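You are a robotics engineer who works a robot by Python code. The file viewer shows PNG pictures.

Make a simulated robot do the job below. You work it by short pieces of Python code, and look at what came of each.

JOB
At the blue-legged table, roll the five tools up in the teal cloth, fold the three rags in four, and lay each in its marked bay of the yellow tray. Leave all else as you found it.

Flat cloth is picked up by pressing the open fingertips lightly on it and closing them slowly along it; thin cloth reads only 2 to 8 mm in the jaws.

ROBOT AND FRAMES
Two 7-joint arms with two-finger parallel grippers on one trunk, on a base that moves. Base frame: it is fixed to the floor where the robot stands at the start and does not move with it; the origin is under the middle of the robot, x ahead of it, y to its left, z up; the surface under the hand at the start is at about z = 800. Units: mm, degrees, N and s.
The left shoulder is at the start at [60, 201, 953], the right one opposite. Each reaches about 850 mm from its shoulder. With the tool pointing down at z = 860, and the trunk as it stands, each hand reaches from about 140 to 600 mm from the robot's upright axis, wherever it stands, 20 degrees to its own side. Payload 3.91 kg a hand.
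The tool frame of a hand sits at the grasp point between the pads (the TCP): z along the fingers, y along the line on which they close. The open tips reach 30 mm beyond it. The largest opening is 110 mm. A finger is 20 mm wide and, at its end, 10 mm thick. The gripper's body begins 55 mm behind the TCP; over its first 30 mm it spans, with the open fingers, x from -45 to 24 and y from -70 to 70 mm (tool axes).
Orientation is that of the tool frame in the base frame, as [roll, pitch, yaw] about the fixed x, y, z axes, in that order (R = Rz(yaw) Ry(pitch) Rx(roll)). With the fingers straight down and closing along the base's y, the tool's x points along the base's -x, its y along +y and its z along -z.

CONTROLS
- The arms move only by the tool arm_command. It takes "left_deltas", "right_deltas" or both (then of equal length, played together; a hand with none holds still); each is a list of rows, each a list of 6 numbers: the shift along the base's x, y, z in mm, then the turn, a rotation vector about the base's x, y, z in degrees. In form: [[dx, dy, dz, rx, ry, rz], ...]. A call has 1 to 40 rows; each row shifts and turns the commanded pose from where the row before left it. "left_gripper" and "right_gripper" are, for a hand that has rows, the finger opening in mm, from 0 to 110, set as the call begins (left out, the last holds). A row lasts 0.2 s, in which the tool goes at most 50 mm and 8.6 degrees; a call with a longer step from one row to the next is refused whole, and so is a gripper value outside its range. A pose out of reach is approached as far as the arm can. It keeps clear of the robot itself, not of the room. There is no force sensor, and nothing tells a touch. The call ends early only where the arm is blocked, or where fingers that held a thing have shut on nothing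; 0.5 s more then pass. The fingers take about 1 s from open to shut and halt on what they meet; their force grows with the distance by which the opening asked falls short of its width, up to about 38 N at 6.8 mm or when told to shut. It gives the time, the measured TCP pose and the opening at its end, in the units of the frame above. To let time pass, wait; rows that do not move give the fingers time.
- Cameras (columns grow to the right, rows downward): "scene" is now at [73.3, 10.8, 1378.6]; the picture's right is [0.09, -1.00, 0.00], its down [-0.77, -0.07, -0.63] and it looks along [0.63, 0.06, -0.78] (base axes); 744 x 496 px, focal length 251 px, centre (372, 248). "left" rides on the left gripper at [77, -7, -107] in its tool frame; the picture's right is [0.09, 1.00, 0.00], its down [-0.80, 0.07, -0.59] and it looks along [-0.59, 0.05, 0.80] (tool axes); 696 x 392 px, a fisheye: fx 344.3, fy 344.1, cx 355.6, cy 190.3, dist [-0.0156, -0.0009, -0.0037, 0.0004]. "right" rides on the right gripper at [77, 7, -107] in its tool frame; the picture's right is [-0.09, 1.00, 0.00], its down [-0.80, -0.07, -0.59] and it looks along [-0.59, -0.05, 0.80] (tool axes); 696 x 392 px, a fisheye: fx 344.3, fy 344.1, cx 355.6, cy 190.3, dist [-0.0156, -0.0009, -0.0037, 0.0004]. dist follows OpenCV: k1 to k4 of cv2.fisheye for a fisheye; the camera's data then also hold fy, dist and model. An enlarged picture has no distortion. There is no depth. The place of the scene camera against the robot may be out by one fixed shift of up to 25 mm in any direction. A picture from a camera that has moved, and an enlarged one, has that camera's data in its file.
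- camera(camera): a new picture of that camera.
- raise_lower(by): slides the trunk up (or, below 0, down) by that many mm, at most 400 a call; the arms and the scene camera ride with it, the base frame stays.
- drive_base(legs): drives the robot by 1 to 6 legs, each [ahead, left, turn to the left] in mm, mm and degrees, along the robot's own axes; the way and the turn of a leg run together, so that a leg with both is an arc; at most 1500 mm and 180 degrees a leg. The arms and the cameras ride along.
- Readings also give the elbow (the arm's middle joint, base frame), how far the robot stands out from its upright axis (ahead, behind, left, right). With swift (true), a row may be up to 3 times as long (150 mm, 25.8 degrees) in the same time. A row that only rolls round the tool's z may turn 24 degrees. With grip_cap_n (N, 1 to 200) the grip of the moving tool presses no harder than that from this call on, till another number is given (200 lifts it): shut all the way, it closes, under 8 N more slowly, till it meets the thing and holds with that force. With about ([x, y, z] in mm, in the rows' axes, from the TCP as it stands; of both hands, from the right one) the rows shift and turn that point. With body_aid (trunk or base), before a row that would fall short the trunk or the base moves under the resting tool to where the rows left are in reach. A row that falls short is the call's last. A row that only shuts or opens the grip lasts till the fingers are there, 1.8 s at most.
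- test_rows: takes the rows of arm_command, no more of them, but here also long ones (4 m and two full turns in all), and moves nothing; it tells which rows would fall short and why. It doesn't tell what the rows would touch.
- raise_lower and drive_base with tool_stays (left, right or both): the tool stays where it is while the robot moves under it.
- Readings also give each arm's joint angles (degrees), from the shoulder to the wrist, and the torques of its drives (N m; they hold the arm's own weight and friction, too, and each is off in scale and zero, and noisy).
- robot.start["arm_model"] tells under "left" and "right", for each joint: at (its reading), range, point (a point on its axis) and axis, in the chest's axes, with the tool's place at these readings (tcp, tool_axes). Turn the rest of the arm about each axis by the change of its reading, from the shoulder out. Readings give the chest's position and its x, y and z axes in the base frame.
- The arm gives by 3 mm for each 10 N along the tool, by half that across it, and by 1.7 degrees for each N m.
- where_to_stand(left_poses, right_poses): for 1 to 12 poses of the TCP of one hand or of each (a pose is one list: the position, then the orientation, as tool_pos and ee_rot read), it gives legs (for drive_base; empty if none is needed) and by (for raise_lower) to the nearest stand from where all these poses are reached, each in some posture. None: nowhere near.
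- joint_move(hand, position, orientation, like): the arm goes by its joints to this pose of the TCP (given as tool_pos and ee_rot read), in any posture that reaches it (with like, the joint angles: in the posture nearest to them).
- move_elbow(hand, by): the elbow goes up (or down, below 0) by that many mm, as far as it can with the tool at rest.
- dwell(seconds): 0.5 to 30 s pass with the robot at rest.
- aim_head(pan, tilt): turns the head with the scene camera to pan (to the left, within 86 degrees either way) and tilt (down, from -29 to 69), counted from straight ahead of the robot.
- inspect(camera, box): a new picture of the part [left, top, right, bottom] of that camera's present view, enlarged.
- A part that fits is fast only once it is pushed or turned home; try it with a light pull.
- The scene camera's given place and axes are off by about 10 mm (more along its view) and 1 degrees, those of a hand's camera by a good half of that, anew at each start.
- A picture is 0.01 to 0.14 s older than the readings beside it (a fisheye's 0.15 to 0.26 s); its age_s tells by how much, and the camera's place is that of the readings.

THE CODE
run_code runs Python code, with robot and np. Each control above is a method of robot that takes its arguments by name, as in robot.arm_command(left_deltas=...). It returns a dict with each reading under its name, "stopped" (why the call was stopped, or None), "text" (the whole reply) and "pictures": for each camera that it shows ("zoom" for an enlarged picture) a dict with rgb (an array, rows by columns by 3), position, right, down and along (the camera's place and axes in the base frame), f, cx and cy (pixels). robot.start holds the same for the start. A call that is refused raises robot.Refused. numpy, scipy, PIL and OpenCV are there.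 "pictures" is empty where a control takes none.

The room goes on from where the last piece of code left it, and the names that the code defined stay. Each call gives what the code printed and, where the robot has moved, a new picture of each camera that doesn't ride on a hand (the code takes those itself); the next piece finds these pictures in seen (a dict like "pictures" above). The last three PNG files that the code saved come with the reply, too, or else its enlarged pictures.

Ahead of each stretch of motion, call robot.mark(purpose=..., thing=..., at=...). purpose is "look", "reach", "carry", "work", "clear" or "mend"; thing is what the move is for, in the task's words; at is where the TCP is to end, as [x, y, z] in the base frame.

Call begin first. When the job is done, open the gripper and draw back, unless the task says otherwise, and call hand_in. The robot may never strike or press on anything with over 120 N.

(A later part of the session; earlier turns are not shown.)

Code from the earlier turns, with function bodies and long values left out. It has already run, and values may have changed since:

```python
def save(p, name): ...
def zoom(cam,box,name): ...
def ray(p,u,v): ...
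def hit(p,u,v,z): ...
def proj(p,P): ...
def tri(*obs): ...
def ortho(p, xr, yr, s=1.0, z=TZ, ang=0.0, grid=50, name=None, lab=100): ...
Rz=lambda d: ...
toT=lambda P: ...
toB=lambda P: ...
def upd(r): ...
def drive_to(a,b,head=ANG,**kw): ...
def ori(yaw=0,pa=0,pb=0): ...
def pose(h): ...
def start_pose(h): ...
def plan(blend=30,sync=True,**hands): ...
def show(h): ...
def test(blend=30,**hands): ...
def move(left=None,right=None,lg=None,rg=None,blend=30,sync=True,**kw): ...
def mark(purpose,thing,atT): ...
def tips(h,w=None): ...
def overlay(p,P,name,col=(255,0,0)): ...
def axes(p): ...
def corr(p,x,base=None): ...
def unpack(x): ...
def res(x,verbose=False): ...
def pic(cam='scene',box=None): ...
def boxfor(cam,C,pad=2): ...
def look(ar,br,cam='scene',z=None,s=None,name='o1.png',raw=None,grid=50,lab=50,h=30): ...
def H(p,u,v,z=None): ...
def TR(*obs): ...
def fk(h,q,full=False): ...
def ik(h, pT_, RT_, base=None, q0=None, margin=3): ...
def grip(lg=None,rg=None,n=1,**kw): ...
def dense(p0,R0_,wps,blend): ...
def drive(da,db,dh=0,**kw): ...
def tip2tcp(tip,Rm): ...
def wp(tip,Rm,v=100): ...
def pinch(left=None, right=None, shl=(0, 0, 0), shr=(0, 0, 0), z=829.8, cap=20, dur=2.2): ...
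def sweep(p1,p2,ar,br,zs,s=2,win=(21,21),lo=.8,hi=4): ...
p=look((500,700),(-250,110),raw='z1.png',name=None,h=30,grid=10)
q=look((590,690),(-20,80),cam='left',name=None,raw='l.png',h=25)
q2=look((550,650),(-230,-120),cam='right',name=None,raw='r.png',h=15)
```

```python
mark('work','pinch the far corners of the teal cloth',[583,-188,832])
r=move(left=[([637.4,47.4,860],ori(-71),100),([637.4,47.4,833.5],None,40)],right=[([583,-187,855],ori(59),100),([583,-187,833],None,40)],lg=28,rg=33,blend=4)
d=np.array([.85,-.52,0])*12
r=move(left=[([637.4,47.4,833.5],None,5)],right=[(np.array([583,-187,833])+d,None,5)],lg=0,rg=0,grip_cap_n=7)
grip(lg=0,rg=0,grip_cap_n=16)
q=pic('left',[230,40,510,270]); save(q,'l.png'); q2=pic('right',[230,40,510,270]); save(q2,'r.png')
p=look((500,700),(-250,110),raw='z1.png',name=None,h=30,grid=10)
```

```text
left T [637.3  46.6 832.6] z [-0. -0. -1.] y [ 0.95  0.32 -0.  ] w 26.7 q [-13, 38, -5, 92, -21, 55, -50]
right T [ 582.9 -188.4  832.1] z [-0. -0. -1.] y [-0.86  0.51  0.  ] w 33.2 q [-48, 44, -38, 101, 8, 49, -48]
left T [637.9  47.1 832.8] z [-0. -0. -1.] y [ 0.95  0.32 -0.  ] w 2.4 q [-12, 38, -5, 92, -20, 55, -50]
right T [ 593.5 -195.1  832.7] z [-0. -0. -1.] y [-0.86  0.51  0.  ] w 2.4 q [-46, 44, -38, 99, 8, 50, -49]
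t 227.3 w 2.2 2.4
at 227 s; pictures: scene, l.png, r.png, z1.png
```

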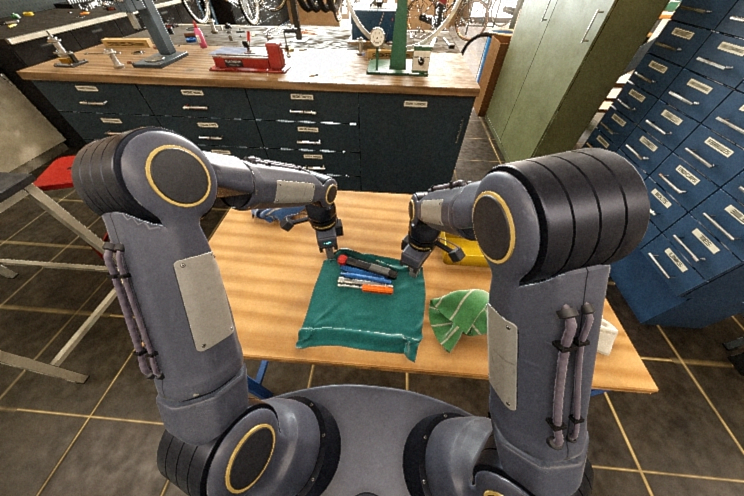

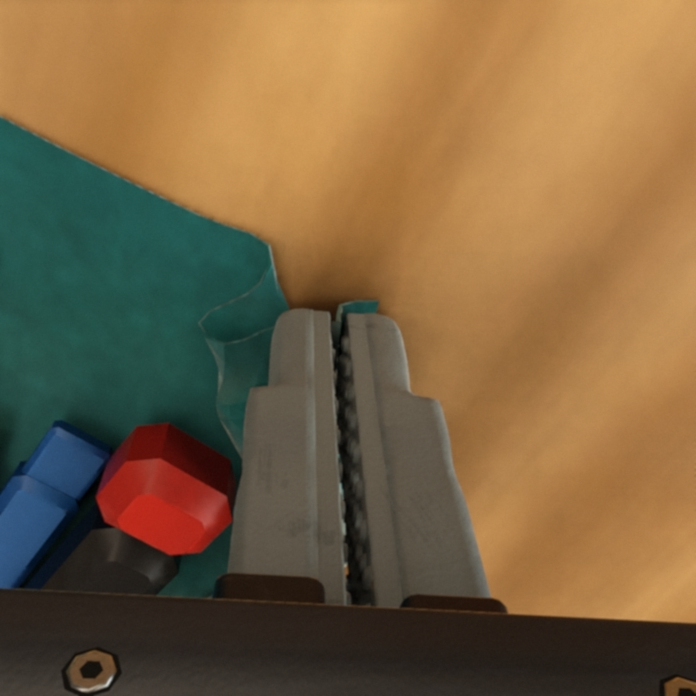

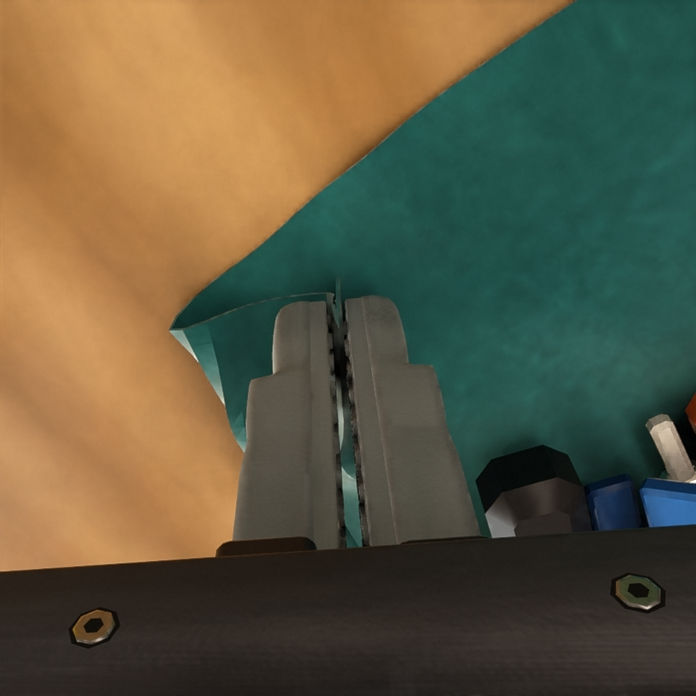

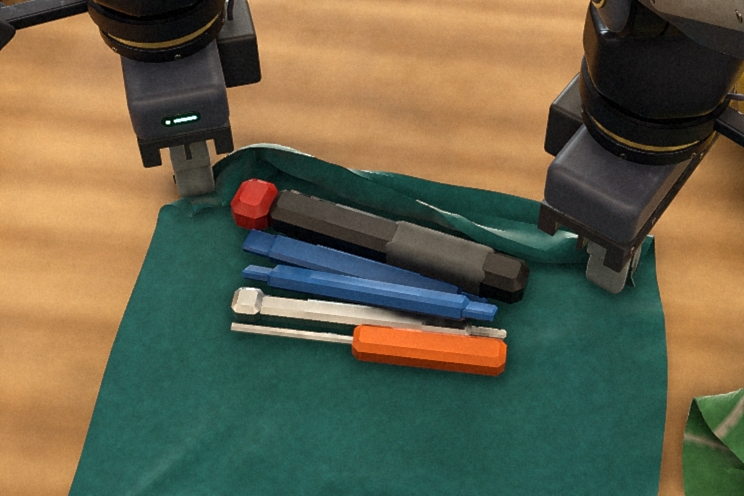

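```python
mark('work','roll the teal cloth over the tools',[640,58,900])
r=move(left=[wp([655,54,835],ori(-80),70),wp([645,57,878],ori(-90,5),70)],right=[wp([615,-200,835],ori(75),70),wp([630,-207,866],ori(90,5),70)],blend=15)
q=pic('left',[130,20,610,270]); save(q,'l.png'); q2=pic('right',[130,20,610,270]); save(q2,'r.png')
p=look((500,700),(-250,110),raw='z1.png',name=None,h=80,grid=10)
```

```text
left T [642.7  55.9 906.9] z [ 0.09  0.   -1.  ] y [1.   0.   0.09] w 2.2 q [-12, 29, 0, 91, -24, 61, -67]
right T [ 627.5 -208.8  894.4] z [ 0.09 -0.   -1.  ] y [-1.   -0.   -0.09] w 2.4 q [-42, 37, -32, 92, -3, 56, -74]
at 230 s; pictures: scene, l.png, r.png, z1.png
```

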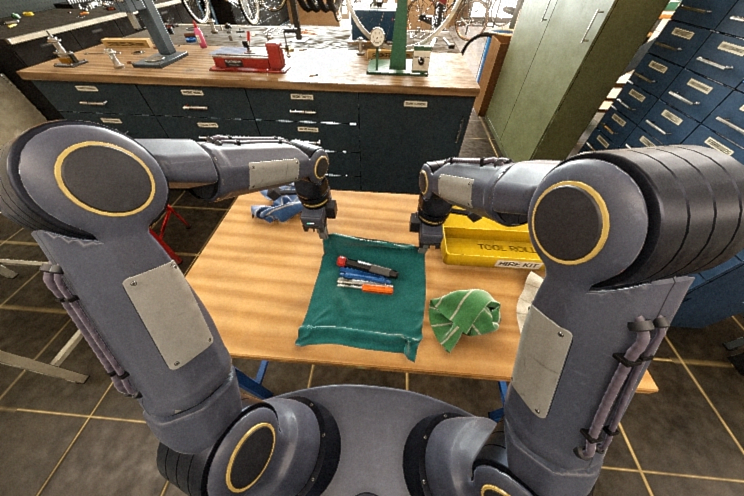

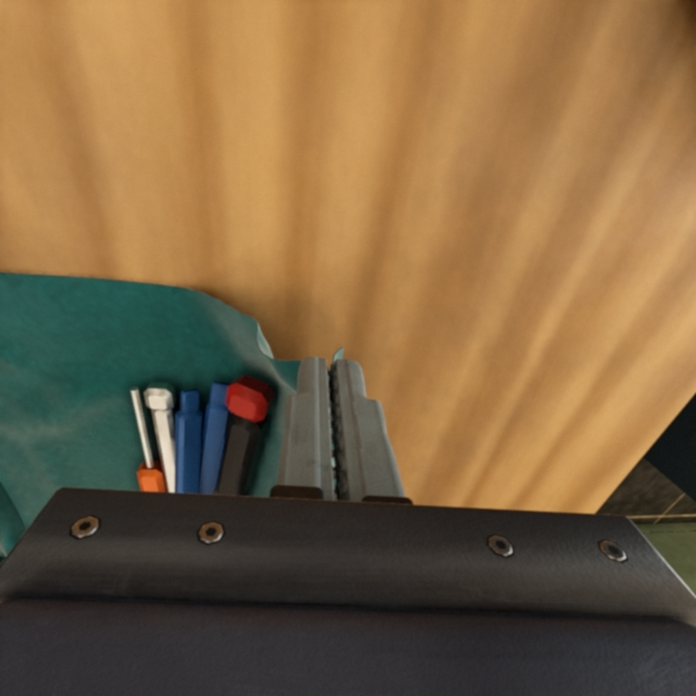

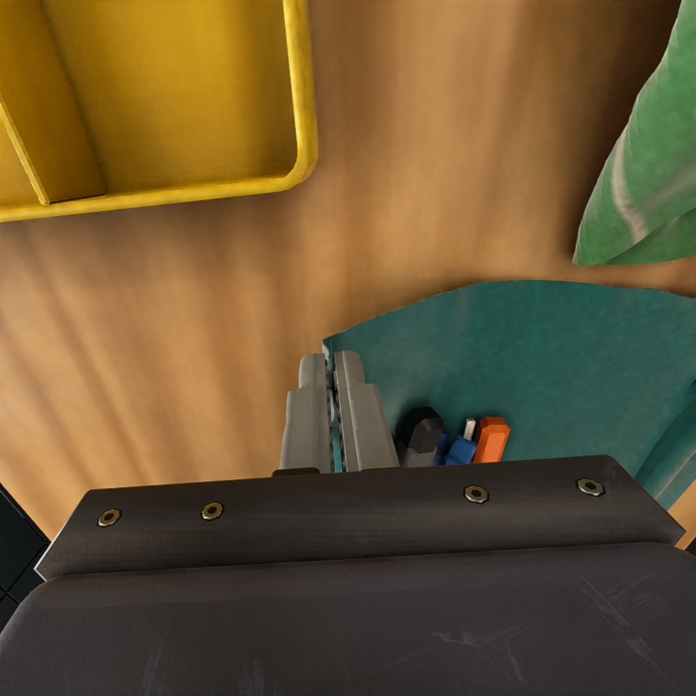

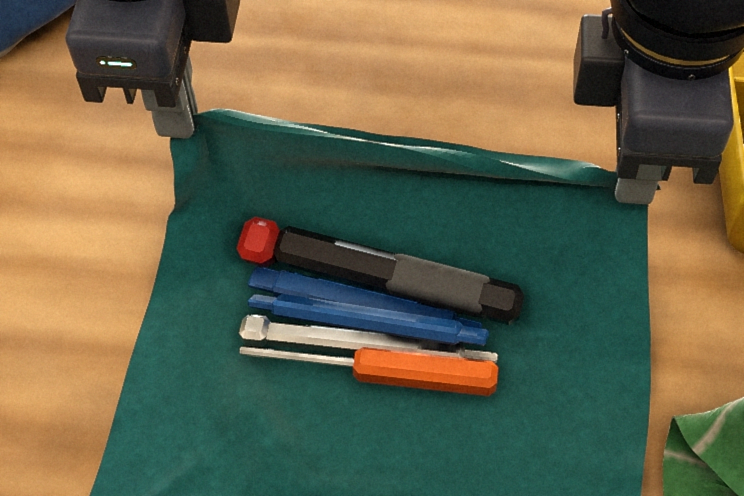

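```python
wl=[wp([605,58,888],ori(-90,12),70),wp([560,59,872],ori(-90,20),60),wp([533,60,838],ori(-90,24),50)]
wr=[wp([595,-209,876],ori(90,12),70),wp([558,-210,864],ori(90,20),60),wp([535,-211,838],ori(90,24),50)]
test(left=wl,right=wr)
r=move(left=wl,right=wr,blend=20)
q=pic('left',[180,20,560,270]); save(q,'l.png'); q2=pic('right',[180,20,560,270]); save(q2,'r.png')
p=look((480,660),(-250,110),raw='z1.png',name=None,h=50,grid=10)
```

```text
13 rows: every row is in reach
left T [521.   58.7 864.3] z [ 0.4  -0.   -0.92] y [ 0.92 -0.    0.4 ] w 2.2 q [-21, 10, -7, 132, -54, 28, -33]
right T [ 523.1 -212.8  864.1] z [ 0.41 -0.   -0.91] y [-0.91  0.   -0.41] w 2.4 q [-71, 26, -50, 129, -22, 20, -48]
at 233 s; pictures: scene, l.png, r.png, z1.png
```

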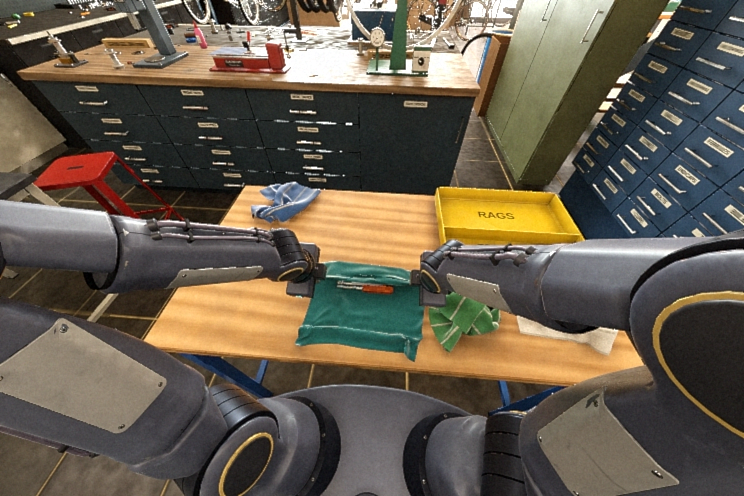

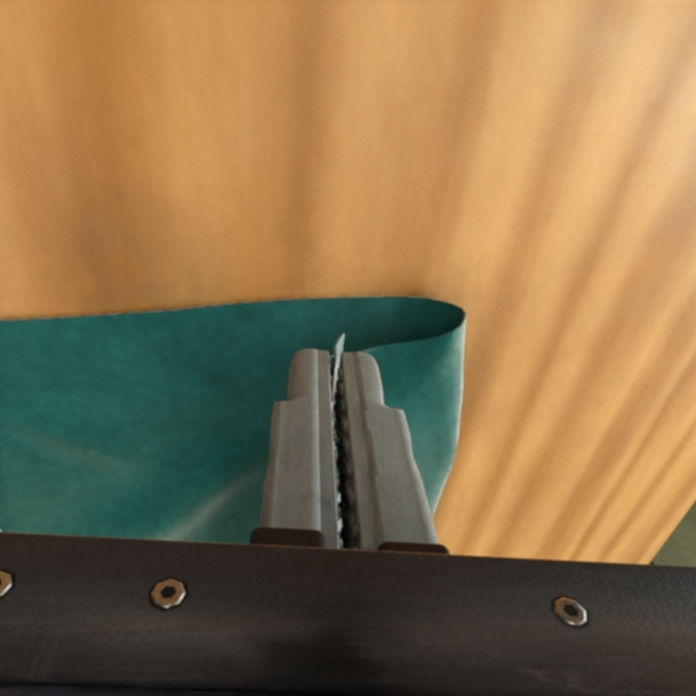

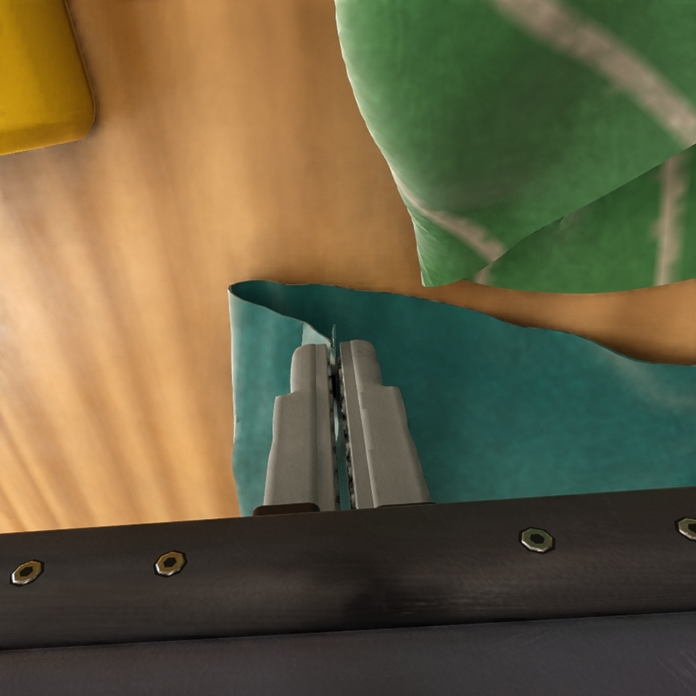

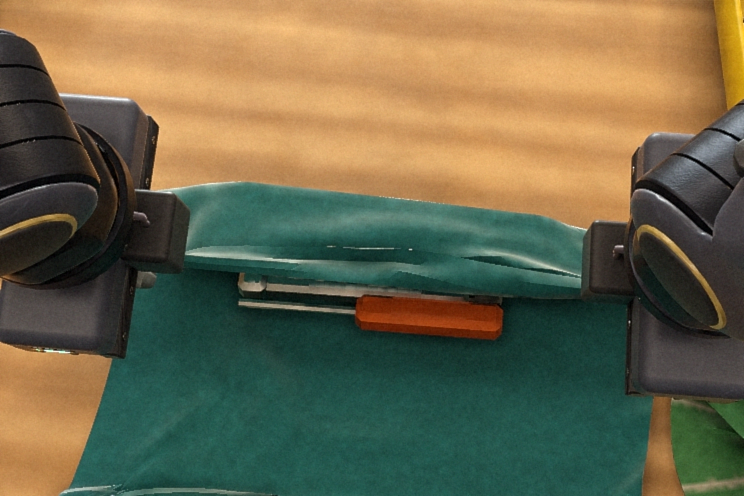

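```python
wl=[wp([516,61,826],ori(-90,22),35),wp([510,61,809],ori(-90,18),30)]
wr=[wp([520,-211,826],ori(90,22),35),wp([514,-211,809],ori(90,18),30)]
r=move(left=wl,right=wr,blend=10)
q=pic('left',[180,20,560,270]); save(q,'l.png'); q2=pic('right',[180,20,560,270]); save(q2,'r.png')
p=look((480,660),(-250,110),raw='z1.png',name=None,h=50,grid=10)
```

```text
left T [501.3  60.2 836.5] z [ 0.31 -0.   -0.95] y [0.95 0.   0.31] w 2.2 q [-19, 14, -7, 134, -52, 27, -35]
right T [ 505.5 -212.5  836.8] z [ 0.31  0.   -0.95] y [-0.95 -0.   -0.31] w 2.4 q [-63, 28, -43, 130, -18, 21, -52]
at 235 s; pictures: scene, l.png, r.png, z1.png
```

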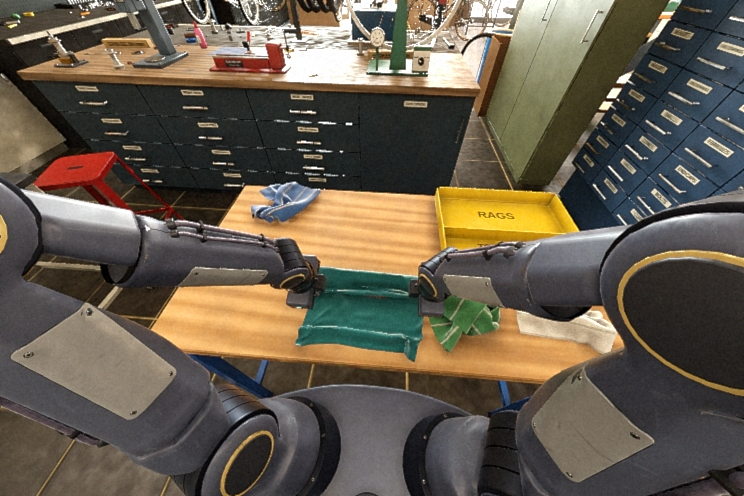

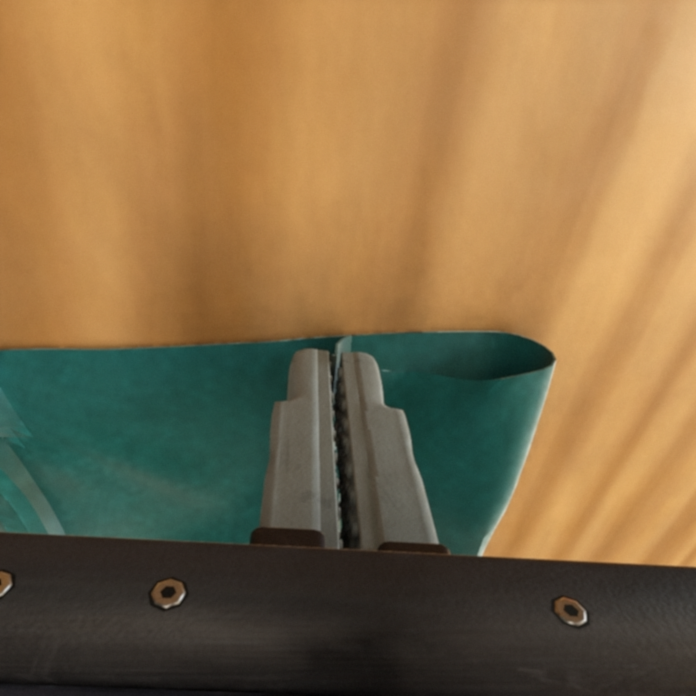

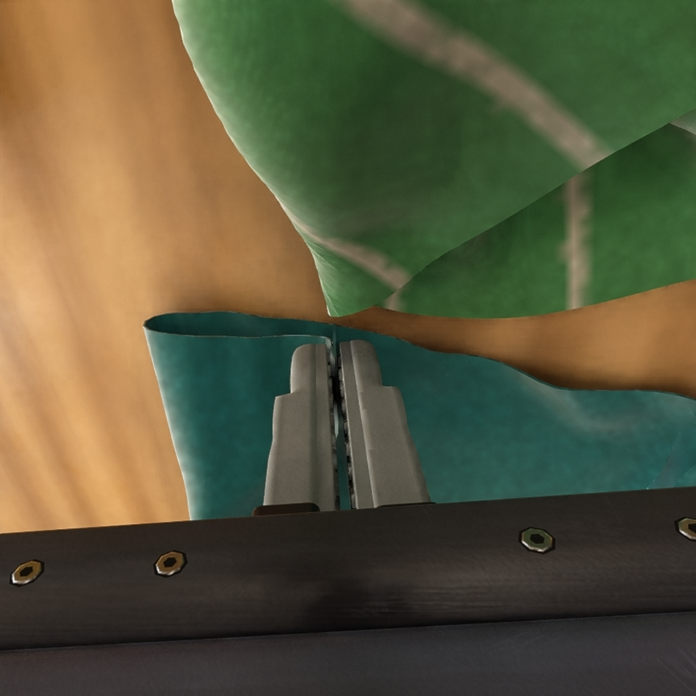

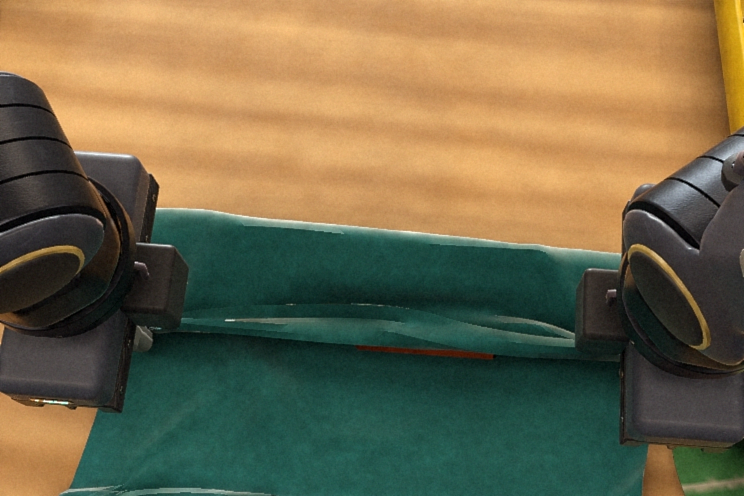

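```python
print([H(p,u,v,826).tolist() for u,v in((245,217),(400,232),(540,246))],H(p,420,353,803))
grip(lg=22,rg=22)
mark('reach','near edge of the teal cloth',[380,42,860])
wl=[([497,63,885],ori(-90,16),100),([440,52,895],ori(-40,5),200),([385,42,868],ori(0),200)]
wr=[([500,-213,890],ori(90,16),100),([440,-190,905],ori(40,5),200),([382,-165,868],ori(0),200)]
test(left=wl,right=wr)
r=move(left=wl,right=wr)
p=look((340,640),(-250,110),raw='z1.png',name=None,h=30,grid=10)
ql=look((340,440),(-30,110),cam='left',name='o1.png',grid=10,lab=20,z=802,s=4); qr=look((340,440),(-240,-100),cam='right',name='o2.png',grid=10,lab=20,z=802,s=4)
```

```text
[[576.3, 10.3, 826.0], [573.9, -77.7, 826.0], [571.5, -156.0, 826.0]] [511.9 -94.1 803. ]
t 235.4 w 22.1 22.4
15 rows: every row is in reach
left T [385.1  41.6 867.2] z [ 0.  0. -1.] y [0. 1. 0.] w 22.1 q [-24, 2, 0, 139, -24, 50, 42]
right T [ 381.8 -166.5  867.4] z [-0.01 -0.   -1.  ] y [ 0.  1. -0.] w 22.4 q [-95, 28, -60, 132, 10, 47, 27]
at 239 s; pictures: scene, z1.png, o1.png, o2.png
```

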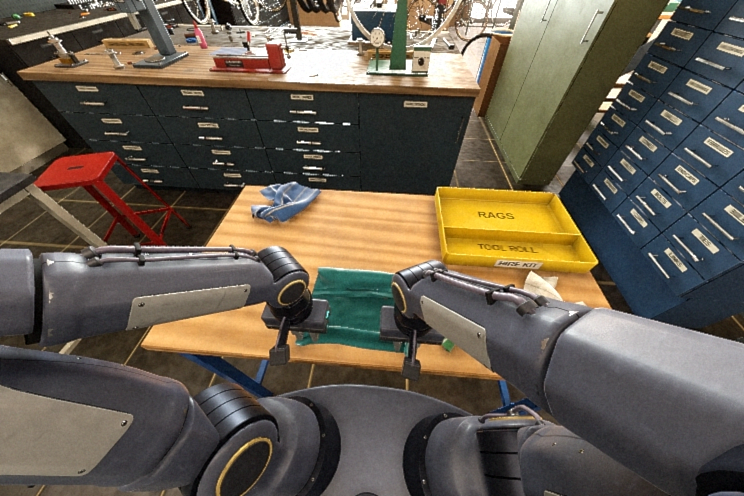

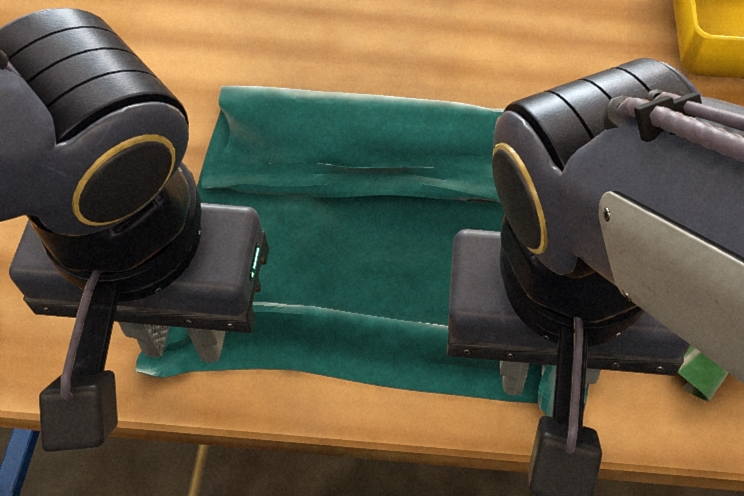

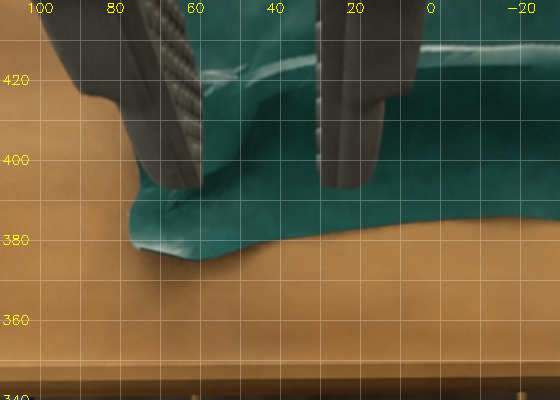

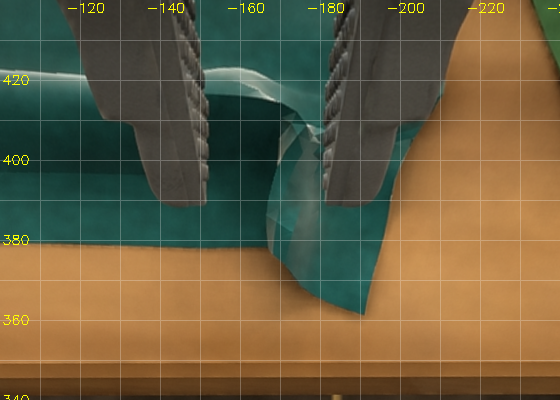

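```python
mark('work','pinch the edge of the teal cloth',[384,44,830])
r=move(left=[([383,47,850],None,40)],right=[([378,-171,855],None,40)],lg=42,rg=36)
pinch(left=(383,47),right=(378,-171),shl=(0,-4,0),shr=(0,3,0),z=828.8,dur=3.0,cap=15)
q=pic('left',[230,40,510,270]); save(q,'l.png'); q=pic('right',[230,40,510,270]); save(q,'r.png')
```

```text
left T [382.6  46.8 849.4] z [-0. -0. -1.] y [-0.  1.  0.] w 42.1 q [-23, 4, -1, 141, -26, 46, 42]
right T [ 377.6 -173.2  854. ] z [ 0.   -0.01 -1.  ] y [ 0.    1.   -0.01] w 36.5 q [-94, 28, -60, 134, 11, 43, 26]
left T [382.8  46.4 831.3] z [ 0. -0. -1.] y [ 0.  1. -0.] w 42.4 q [-22, 8, -2, 143, -29, 41, 45]
right T [ 378.3 -172.2  831. ] z [ 0.  0. -1.] y [-0.  1.  0.] w 26.5 q [-88, 32, -54, 136, 15, 37, 23]
w 2.2 2.4
t 250.3 w 1.9 2.2
at 251 s; pictures: scene, l.png, r.png
```

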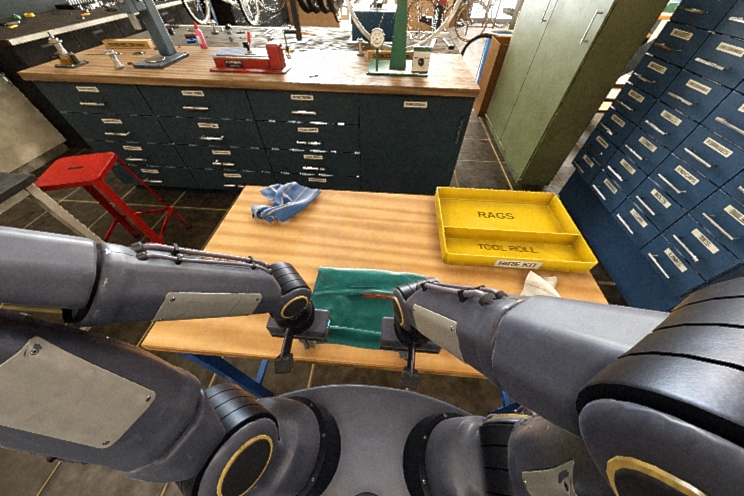

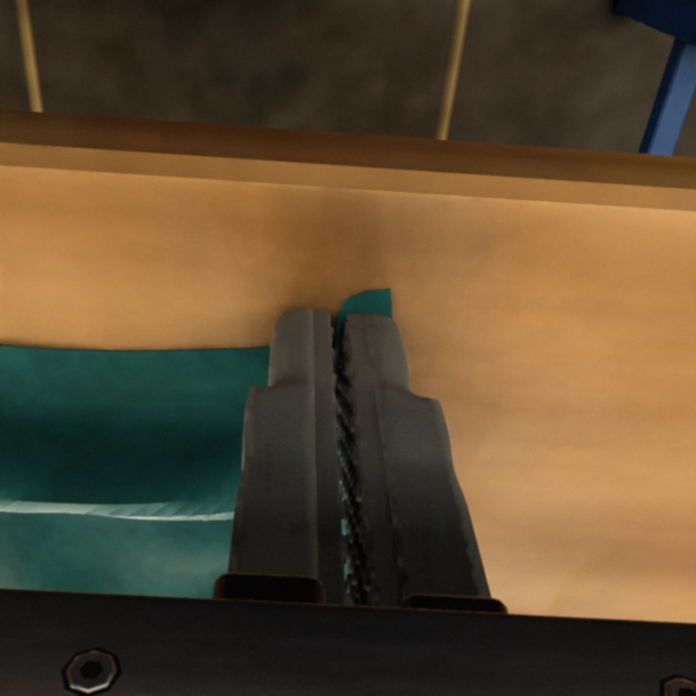

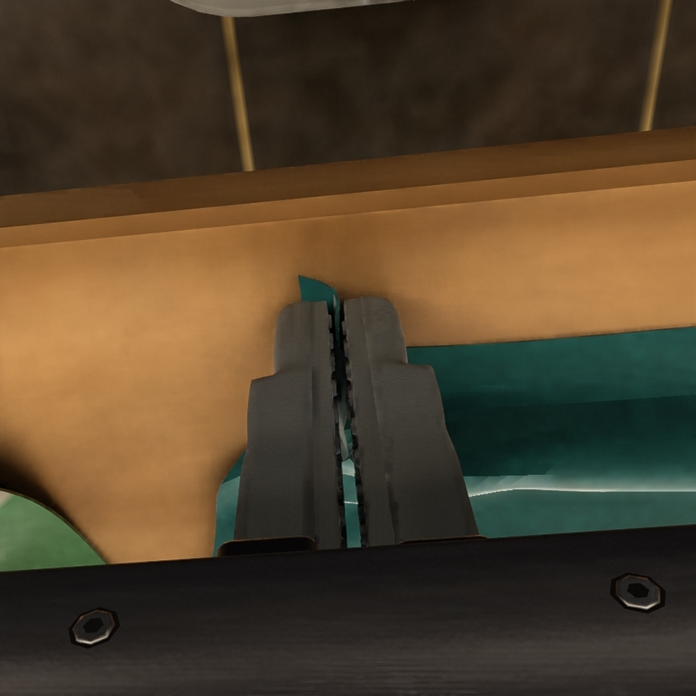

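```python
p=look((440,660),(-300,110),raw='z1.png',name=None,h=30,grid=10)
ql=pic('left'); save(ql,'l.png'); qr=pic('right'); save(qr,'r.png')
```

```text
at 254 s; pictures: z1.png, l.png, r.png
```

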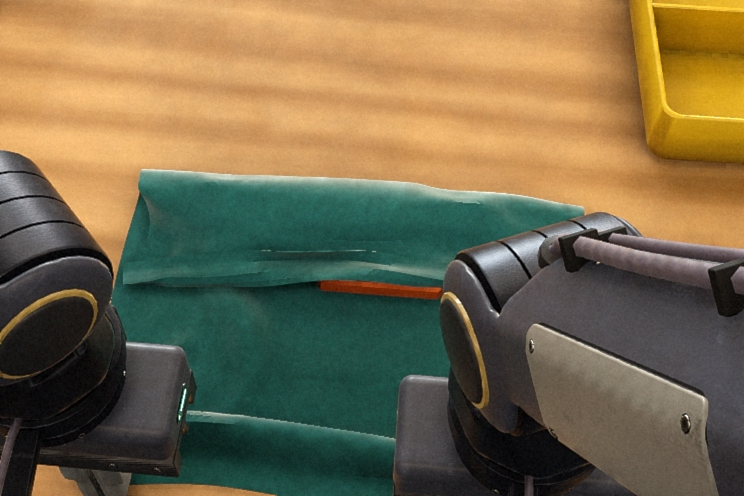

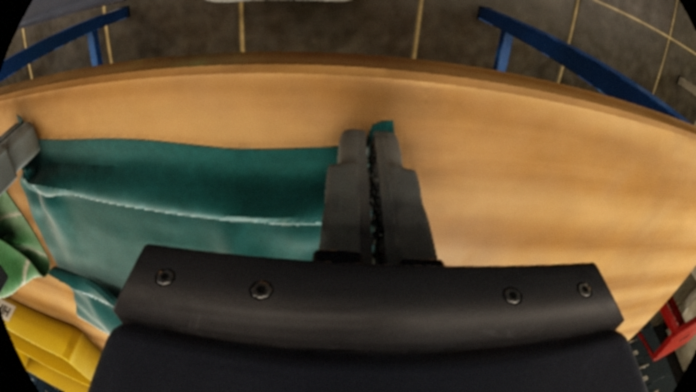

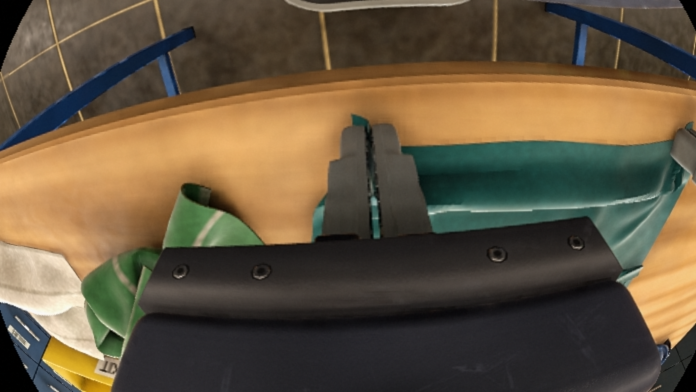

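```python
print([H(p,u,v,826).tolist() for u,v in((220,174),(320,178),(410,183))],H(p,380,296,803))
arc=[(398,850,0,0),(445,905,0,2),(510,928,-8,3),(570,905,-20,3),(604,858,-28,3)]
wl=[wp([a,43+s,z],ori(0,t),110) for a,z,t,s in arc]; wr=[wp([a-2,-168-s,z],ori(0,t),110) for a,z,t,s in arc]
test(left=wl,right=wr,blend=30)
mark('work','roll the teal cloth around the tools',wl[-1][0])
r=move(left=wl,right=wr,blend=30)
p=look((480,680),(-250,110),raw='z1.png',name=None,h=60,grid=10)
ql=pic('left',[60,0,520,270]); save(ql,'l.png'); qr=pic('right',[200,0,660,270]); save(qr,'r.png')
```

```text
[[577.2, 13.0, 826.0], [579.9, -52.7, 826.0], [581.2, -111.7, 826.0]] [509.7 -97.7 803. ]
16 rows: every row is in reach
left T [617.5  46.3 884. ] z [-0.46 -0.   -0.89] y [ 0.  1. -0.] w 1.9 q [-12, 46, -6, 71, -10, 93, 14]
right T [ 615.1 -172.1  882.9] z [-0.47 -0.01 -0.88] y [-0.01  1.   -0.01] w 2.2 q [-41, 60, -45, 66, 21, 97, 4]
at 259 s; pictures: scene, z1.png, l.png, r.png
```

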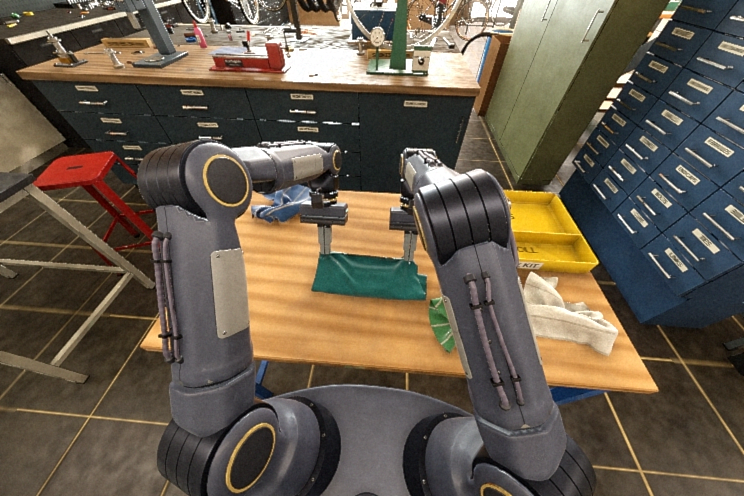

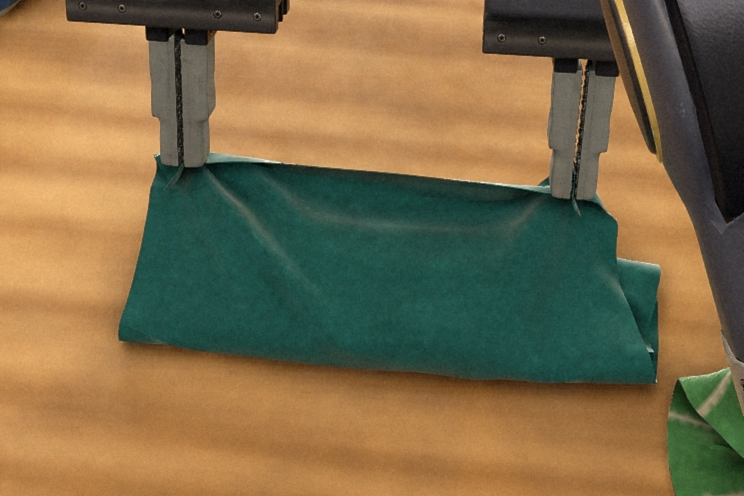

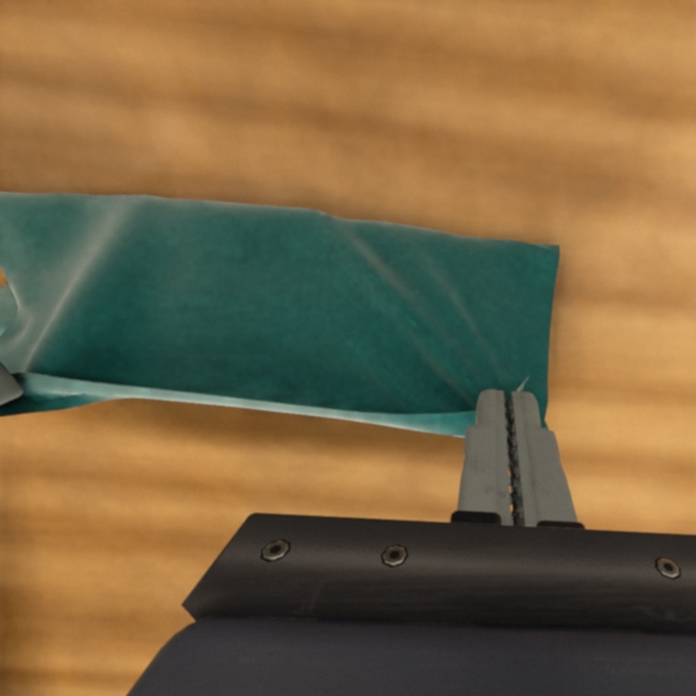

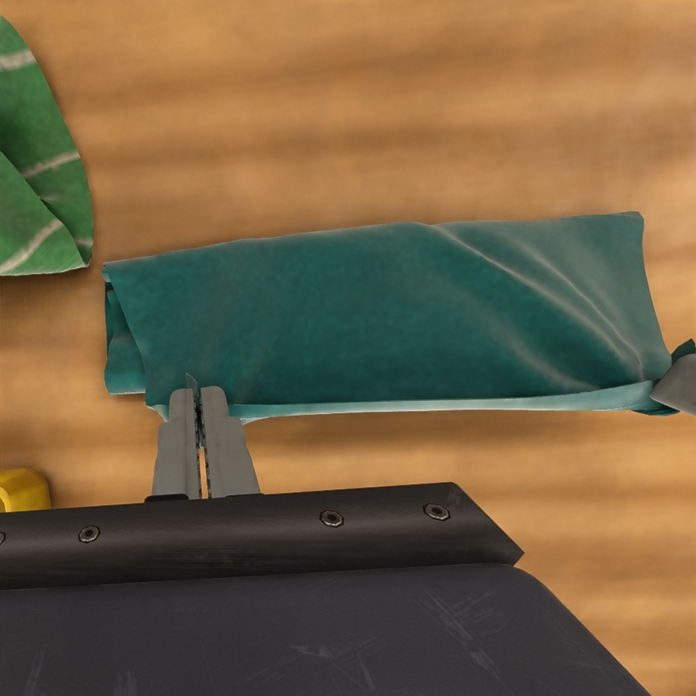

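```python
print([H(p,u,v,804).tolist() for u,v in((120,341),(250,358),(400,373),(520,381),(656,383))])
wl=[wp([612,47,835],ori(0,-32),40),wp([612,47,813],ori(0,-34),40)]; wr=[wp([610,-172,835],ori(0,-32),40),wp([610,-172,813],ori(0,-34),40)]
r=move(left=wl,right=wr,blend=8)
grip(lg=34,rg=34)
mark('reach','tool roll',[550,-85,890])
r=move(left=[([655,49,880],ori(0,-25),110),([690,240,930],ori(0),220)],right=[([652,-172,885],ori(5,-25),110),([552,-85,895],ori(90),220)])
p=look((480,660),(-250,110),raw='z1.png',name='o1.png',h=40,grid=10,lab=20,z=803)
qr=pic('right',[130,0,610,270]); save(qr,'r.png')
```

```text
[[514.1, 72.6, 804.0], [510.0, -0.9, 804.0], [508.1, -83.7, 804.0], [509.0, -149.0, 804.0], [514.3, -222.6, 804.0]]
left T [629.1  47.3 837.1] z [-0.56 -0.   -0.83] y [-0.  1.  0.] w 1.9 q [-9, 55, -6, 64, -9, 97, 13]
right T [ 626.8 -172.7  836.4] z [-0.56 -0.   -0.83] y [ 0.    1.   -0.01] w 2.2 q [-34, 68, -42, 60, 23, 100, 4]
t 262.5 w 34.0 34.0
left T [691.  240.1 928.2] z [-0. -0. -1.] y [-0.  1.  0.] w 34.0 q [4, 35, -8, 66, -15, 76, -8]
right T [552.1 -85.4 894.4] z [ 0.01 -0.   -1.  ] y [-1.   -0.01 -0.01] w 34.0 q [-57, 41, -29, 94, 2, 60, -59]
at 266 s; pictures: scene, z1.png, o1.png, r.png
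```

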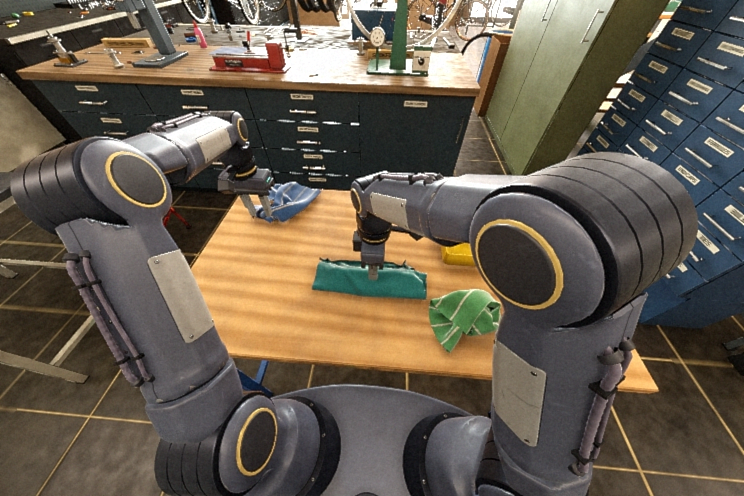

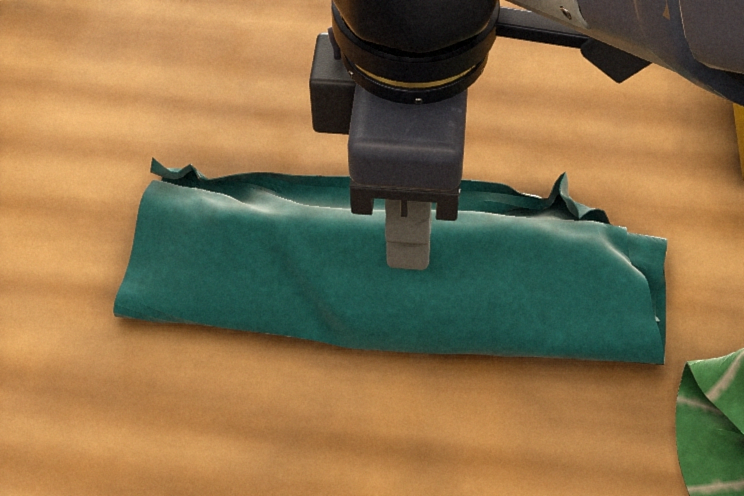

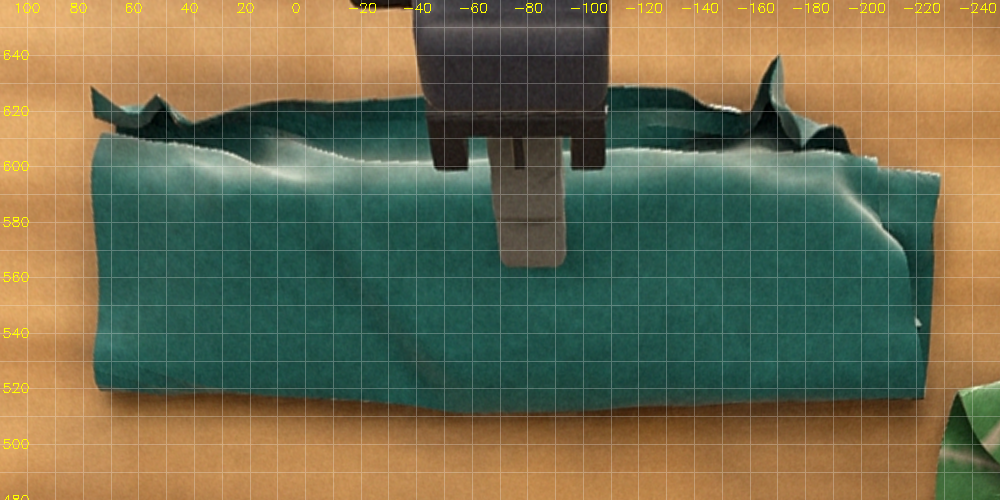

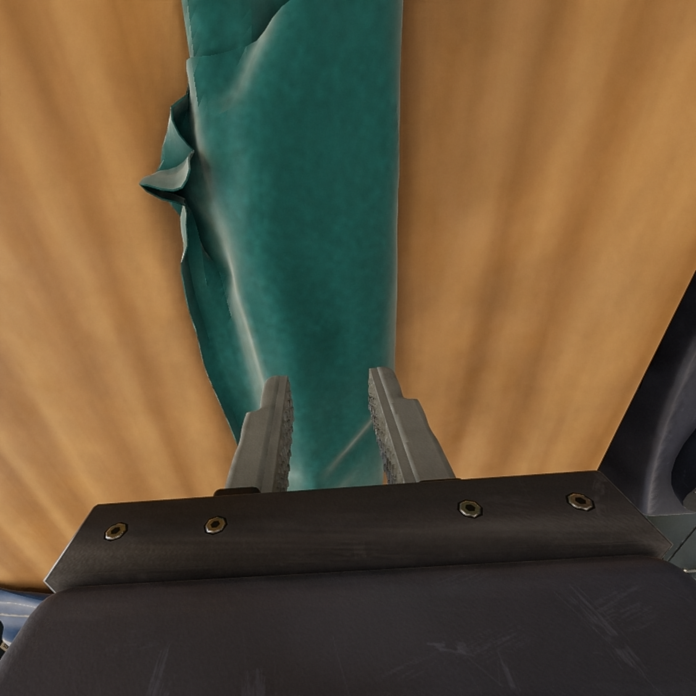

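```python
r=move(right=[([549,-85,875],None,40),([549,-85,836],None,45)],rg=108,blend=3,grip_cap_n=200)
grip(rg=0,grip_cap_n=22)
p=look((480,660),(-250,110),raw='z1.png',name=None,h=40,grid=10,lab=20,z=803)
qr=pic('right',[130,0,610,270]); save(qr,'r.png'); ql=look((490,640),(-230,90),cam='left',name=None,raw='l.png',h=50)
```

```text
right T [548.7 -86.  834.5] z [ 0.   -0.01 -1.  ] y [-1. -0. -0.] w 108.0 q [-54, 46, -27, 98, 2, 50, -59]
t 271.4 w 34.0 61.8
at 271 s; pictures: scene, z1.png, r.png, l.png
```

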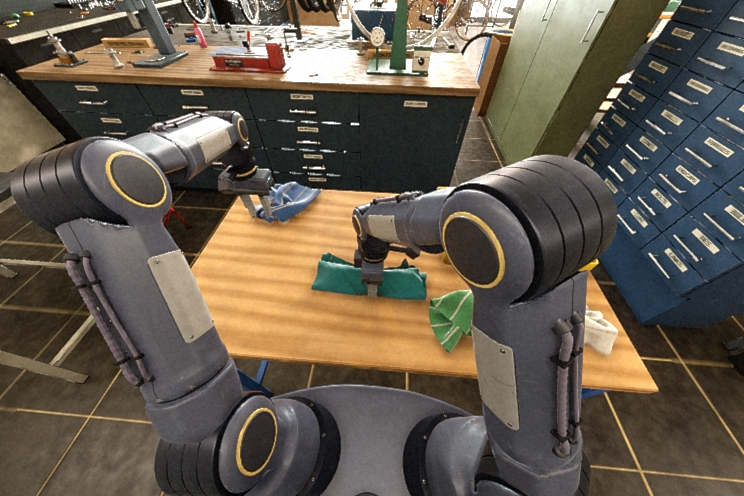

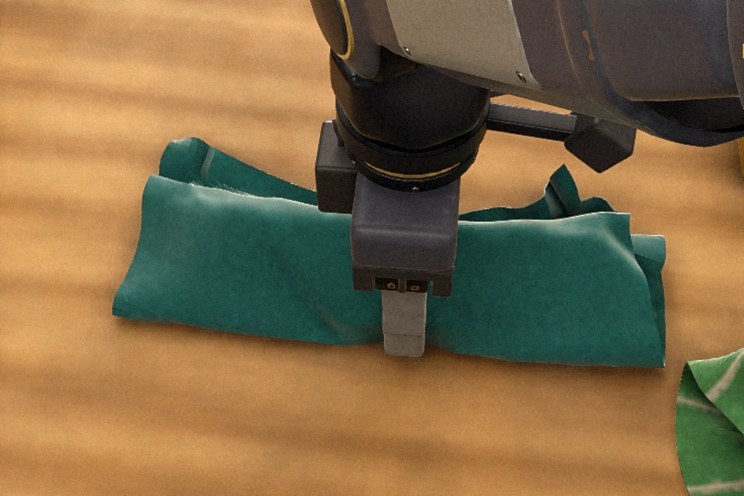

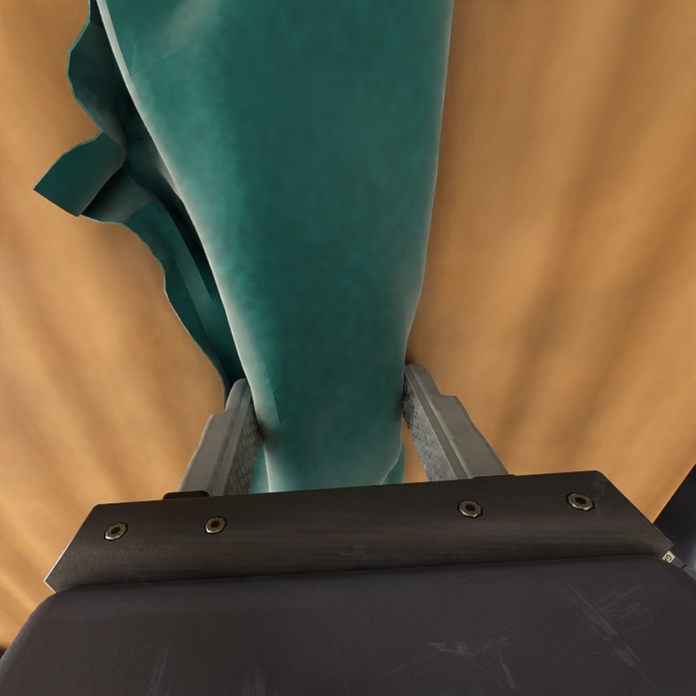

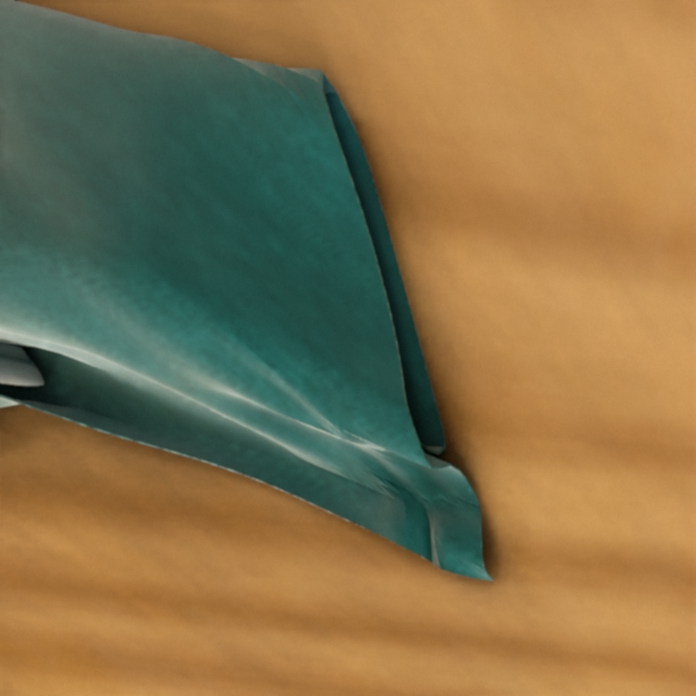

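```python
mark('carry','tool roll to the TOOL ROLL bay',[691,-487,842])
r=move(right=[([549,-85,850],None,30),([562,-90,905],None,70)],rg=0,grip_cap_n=28,blend=6)
p=look((480,660),(-250,110),raw='z1.png',name=None,h=100,grid=10,lab=20,z=803)
qr=pic('right',[130,0,610,270]); save(qr,'r.png'); ql=look((490,660),(-230,90),cam='left',name=None,raw='l.png',h=110)
```

```text
STOPPED: stopped in row 6 (right hand): the held thing left the tool; the commanded pose is now the measured one
!! right err [ -5.    1.7 -22.7] 0.3
clock: 272.9
left_tool_pos: [545.5, 486.8, 928.2]
left_ee_rot: [179.9, -0.2, -157.3]
left_grip_width: 34.0
left_joint angles: [4.3, 34.8, -8.5, 65.6, -15.4, 76.4, -7.6]
left_joint torques: [-4.69, -15.02, 1.24, -6.39, 0.12, -0.02, -0.08]
left_elbow: [283.0, 332.0, 1208.0]
right_tool_pos: [548.2, 132.5, 882.3]
right_ee_rot: [179.9, -0.2, -67.2]
right_grip_width: 28.9
right_joint angles: [-55.2, 42.5, -28.4, 93.5, 1.9, 58.6, -59.8]
right_joint torques: [-4.6, -8.05, -0.39, -6.71, 0.09, 0.07, -0.2]
right_elbow: [386.0, -81.0, 1251.0]
right joints allow a turn about the tool's z of: [270.0, -150.0
right T [557.  -88.3 882.3] z [-0. -0. -1.] y [-1. -0.  0.] w 28.9 q [-55, 42, -28, 94, 2, 59, -60]
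at 274 s; pictures: scene, z1.png, r.png, l.png
```

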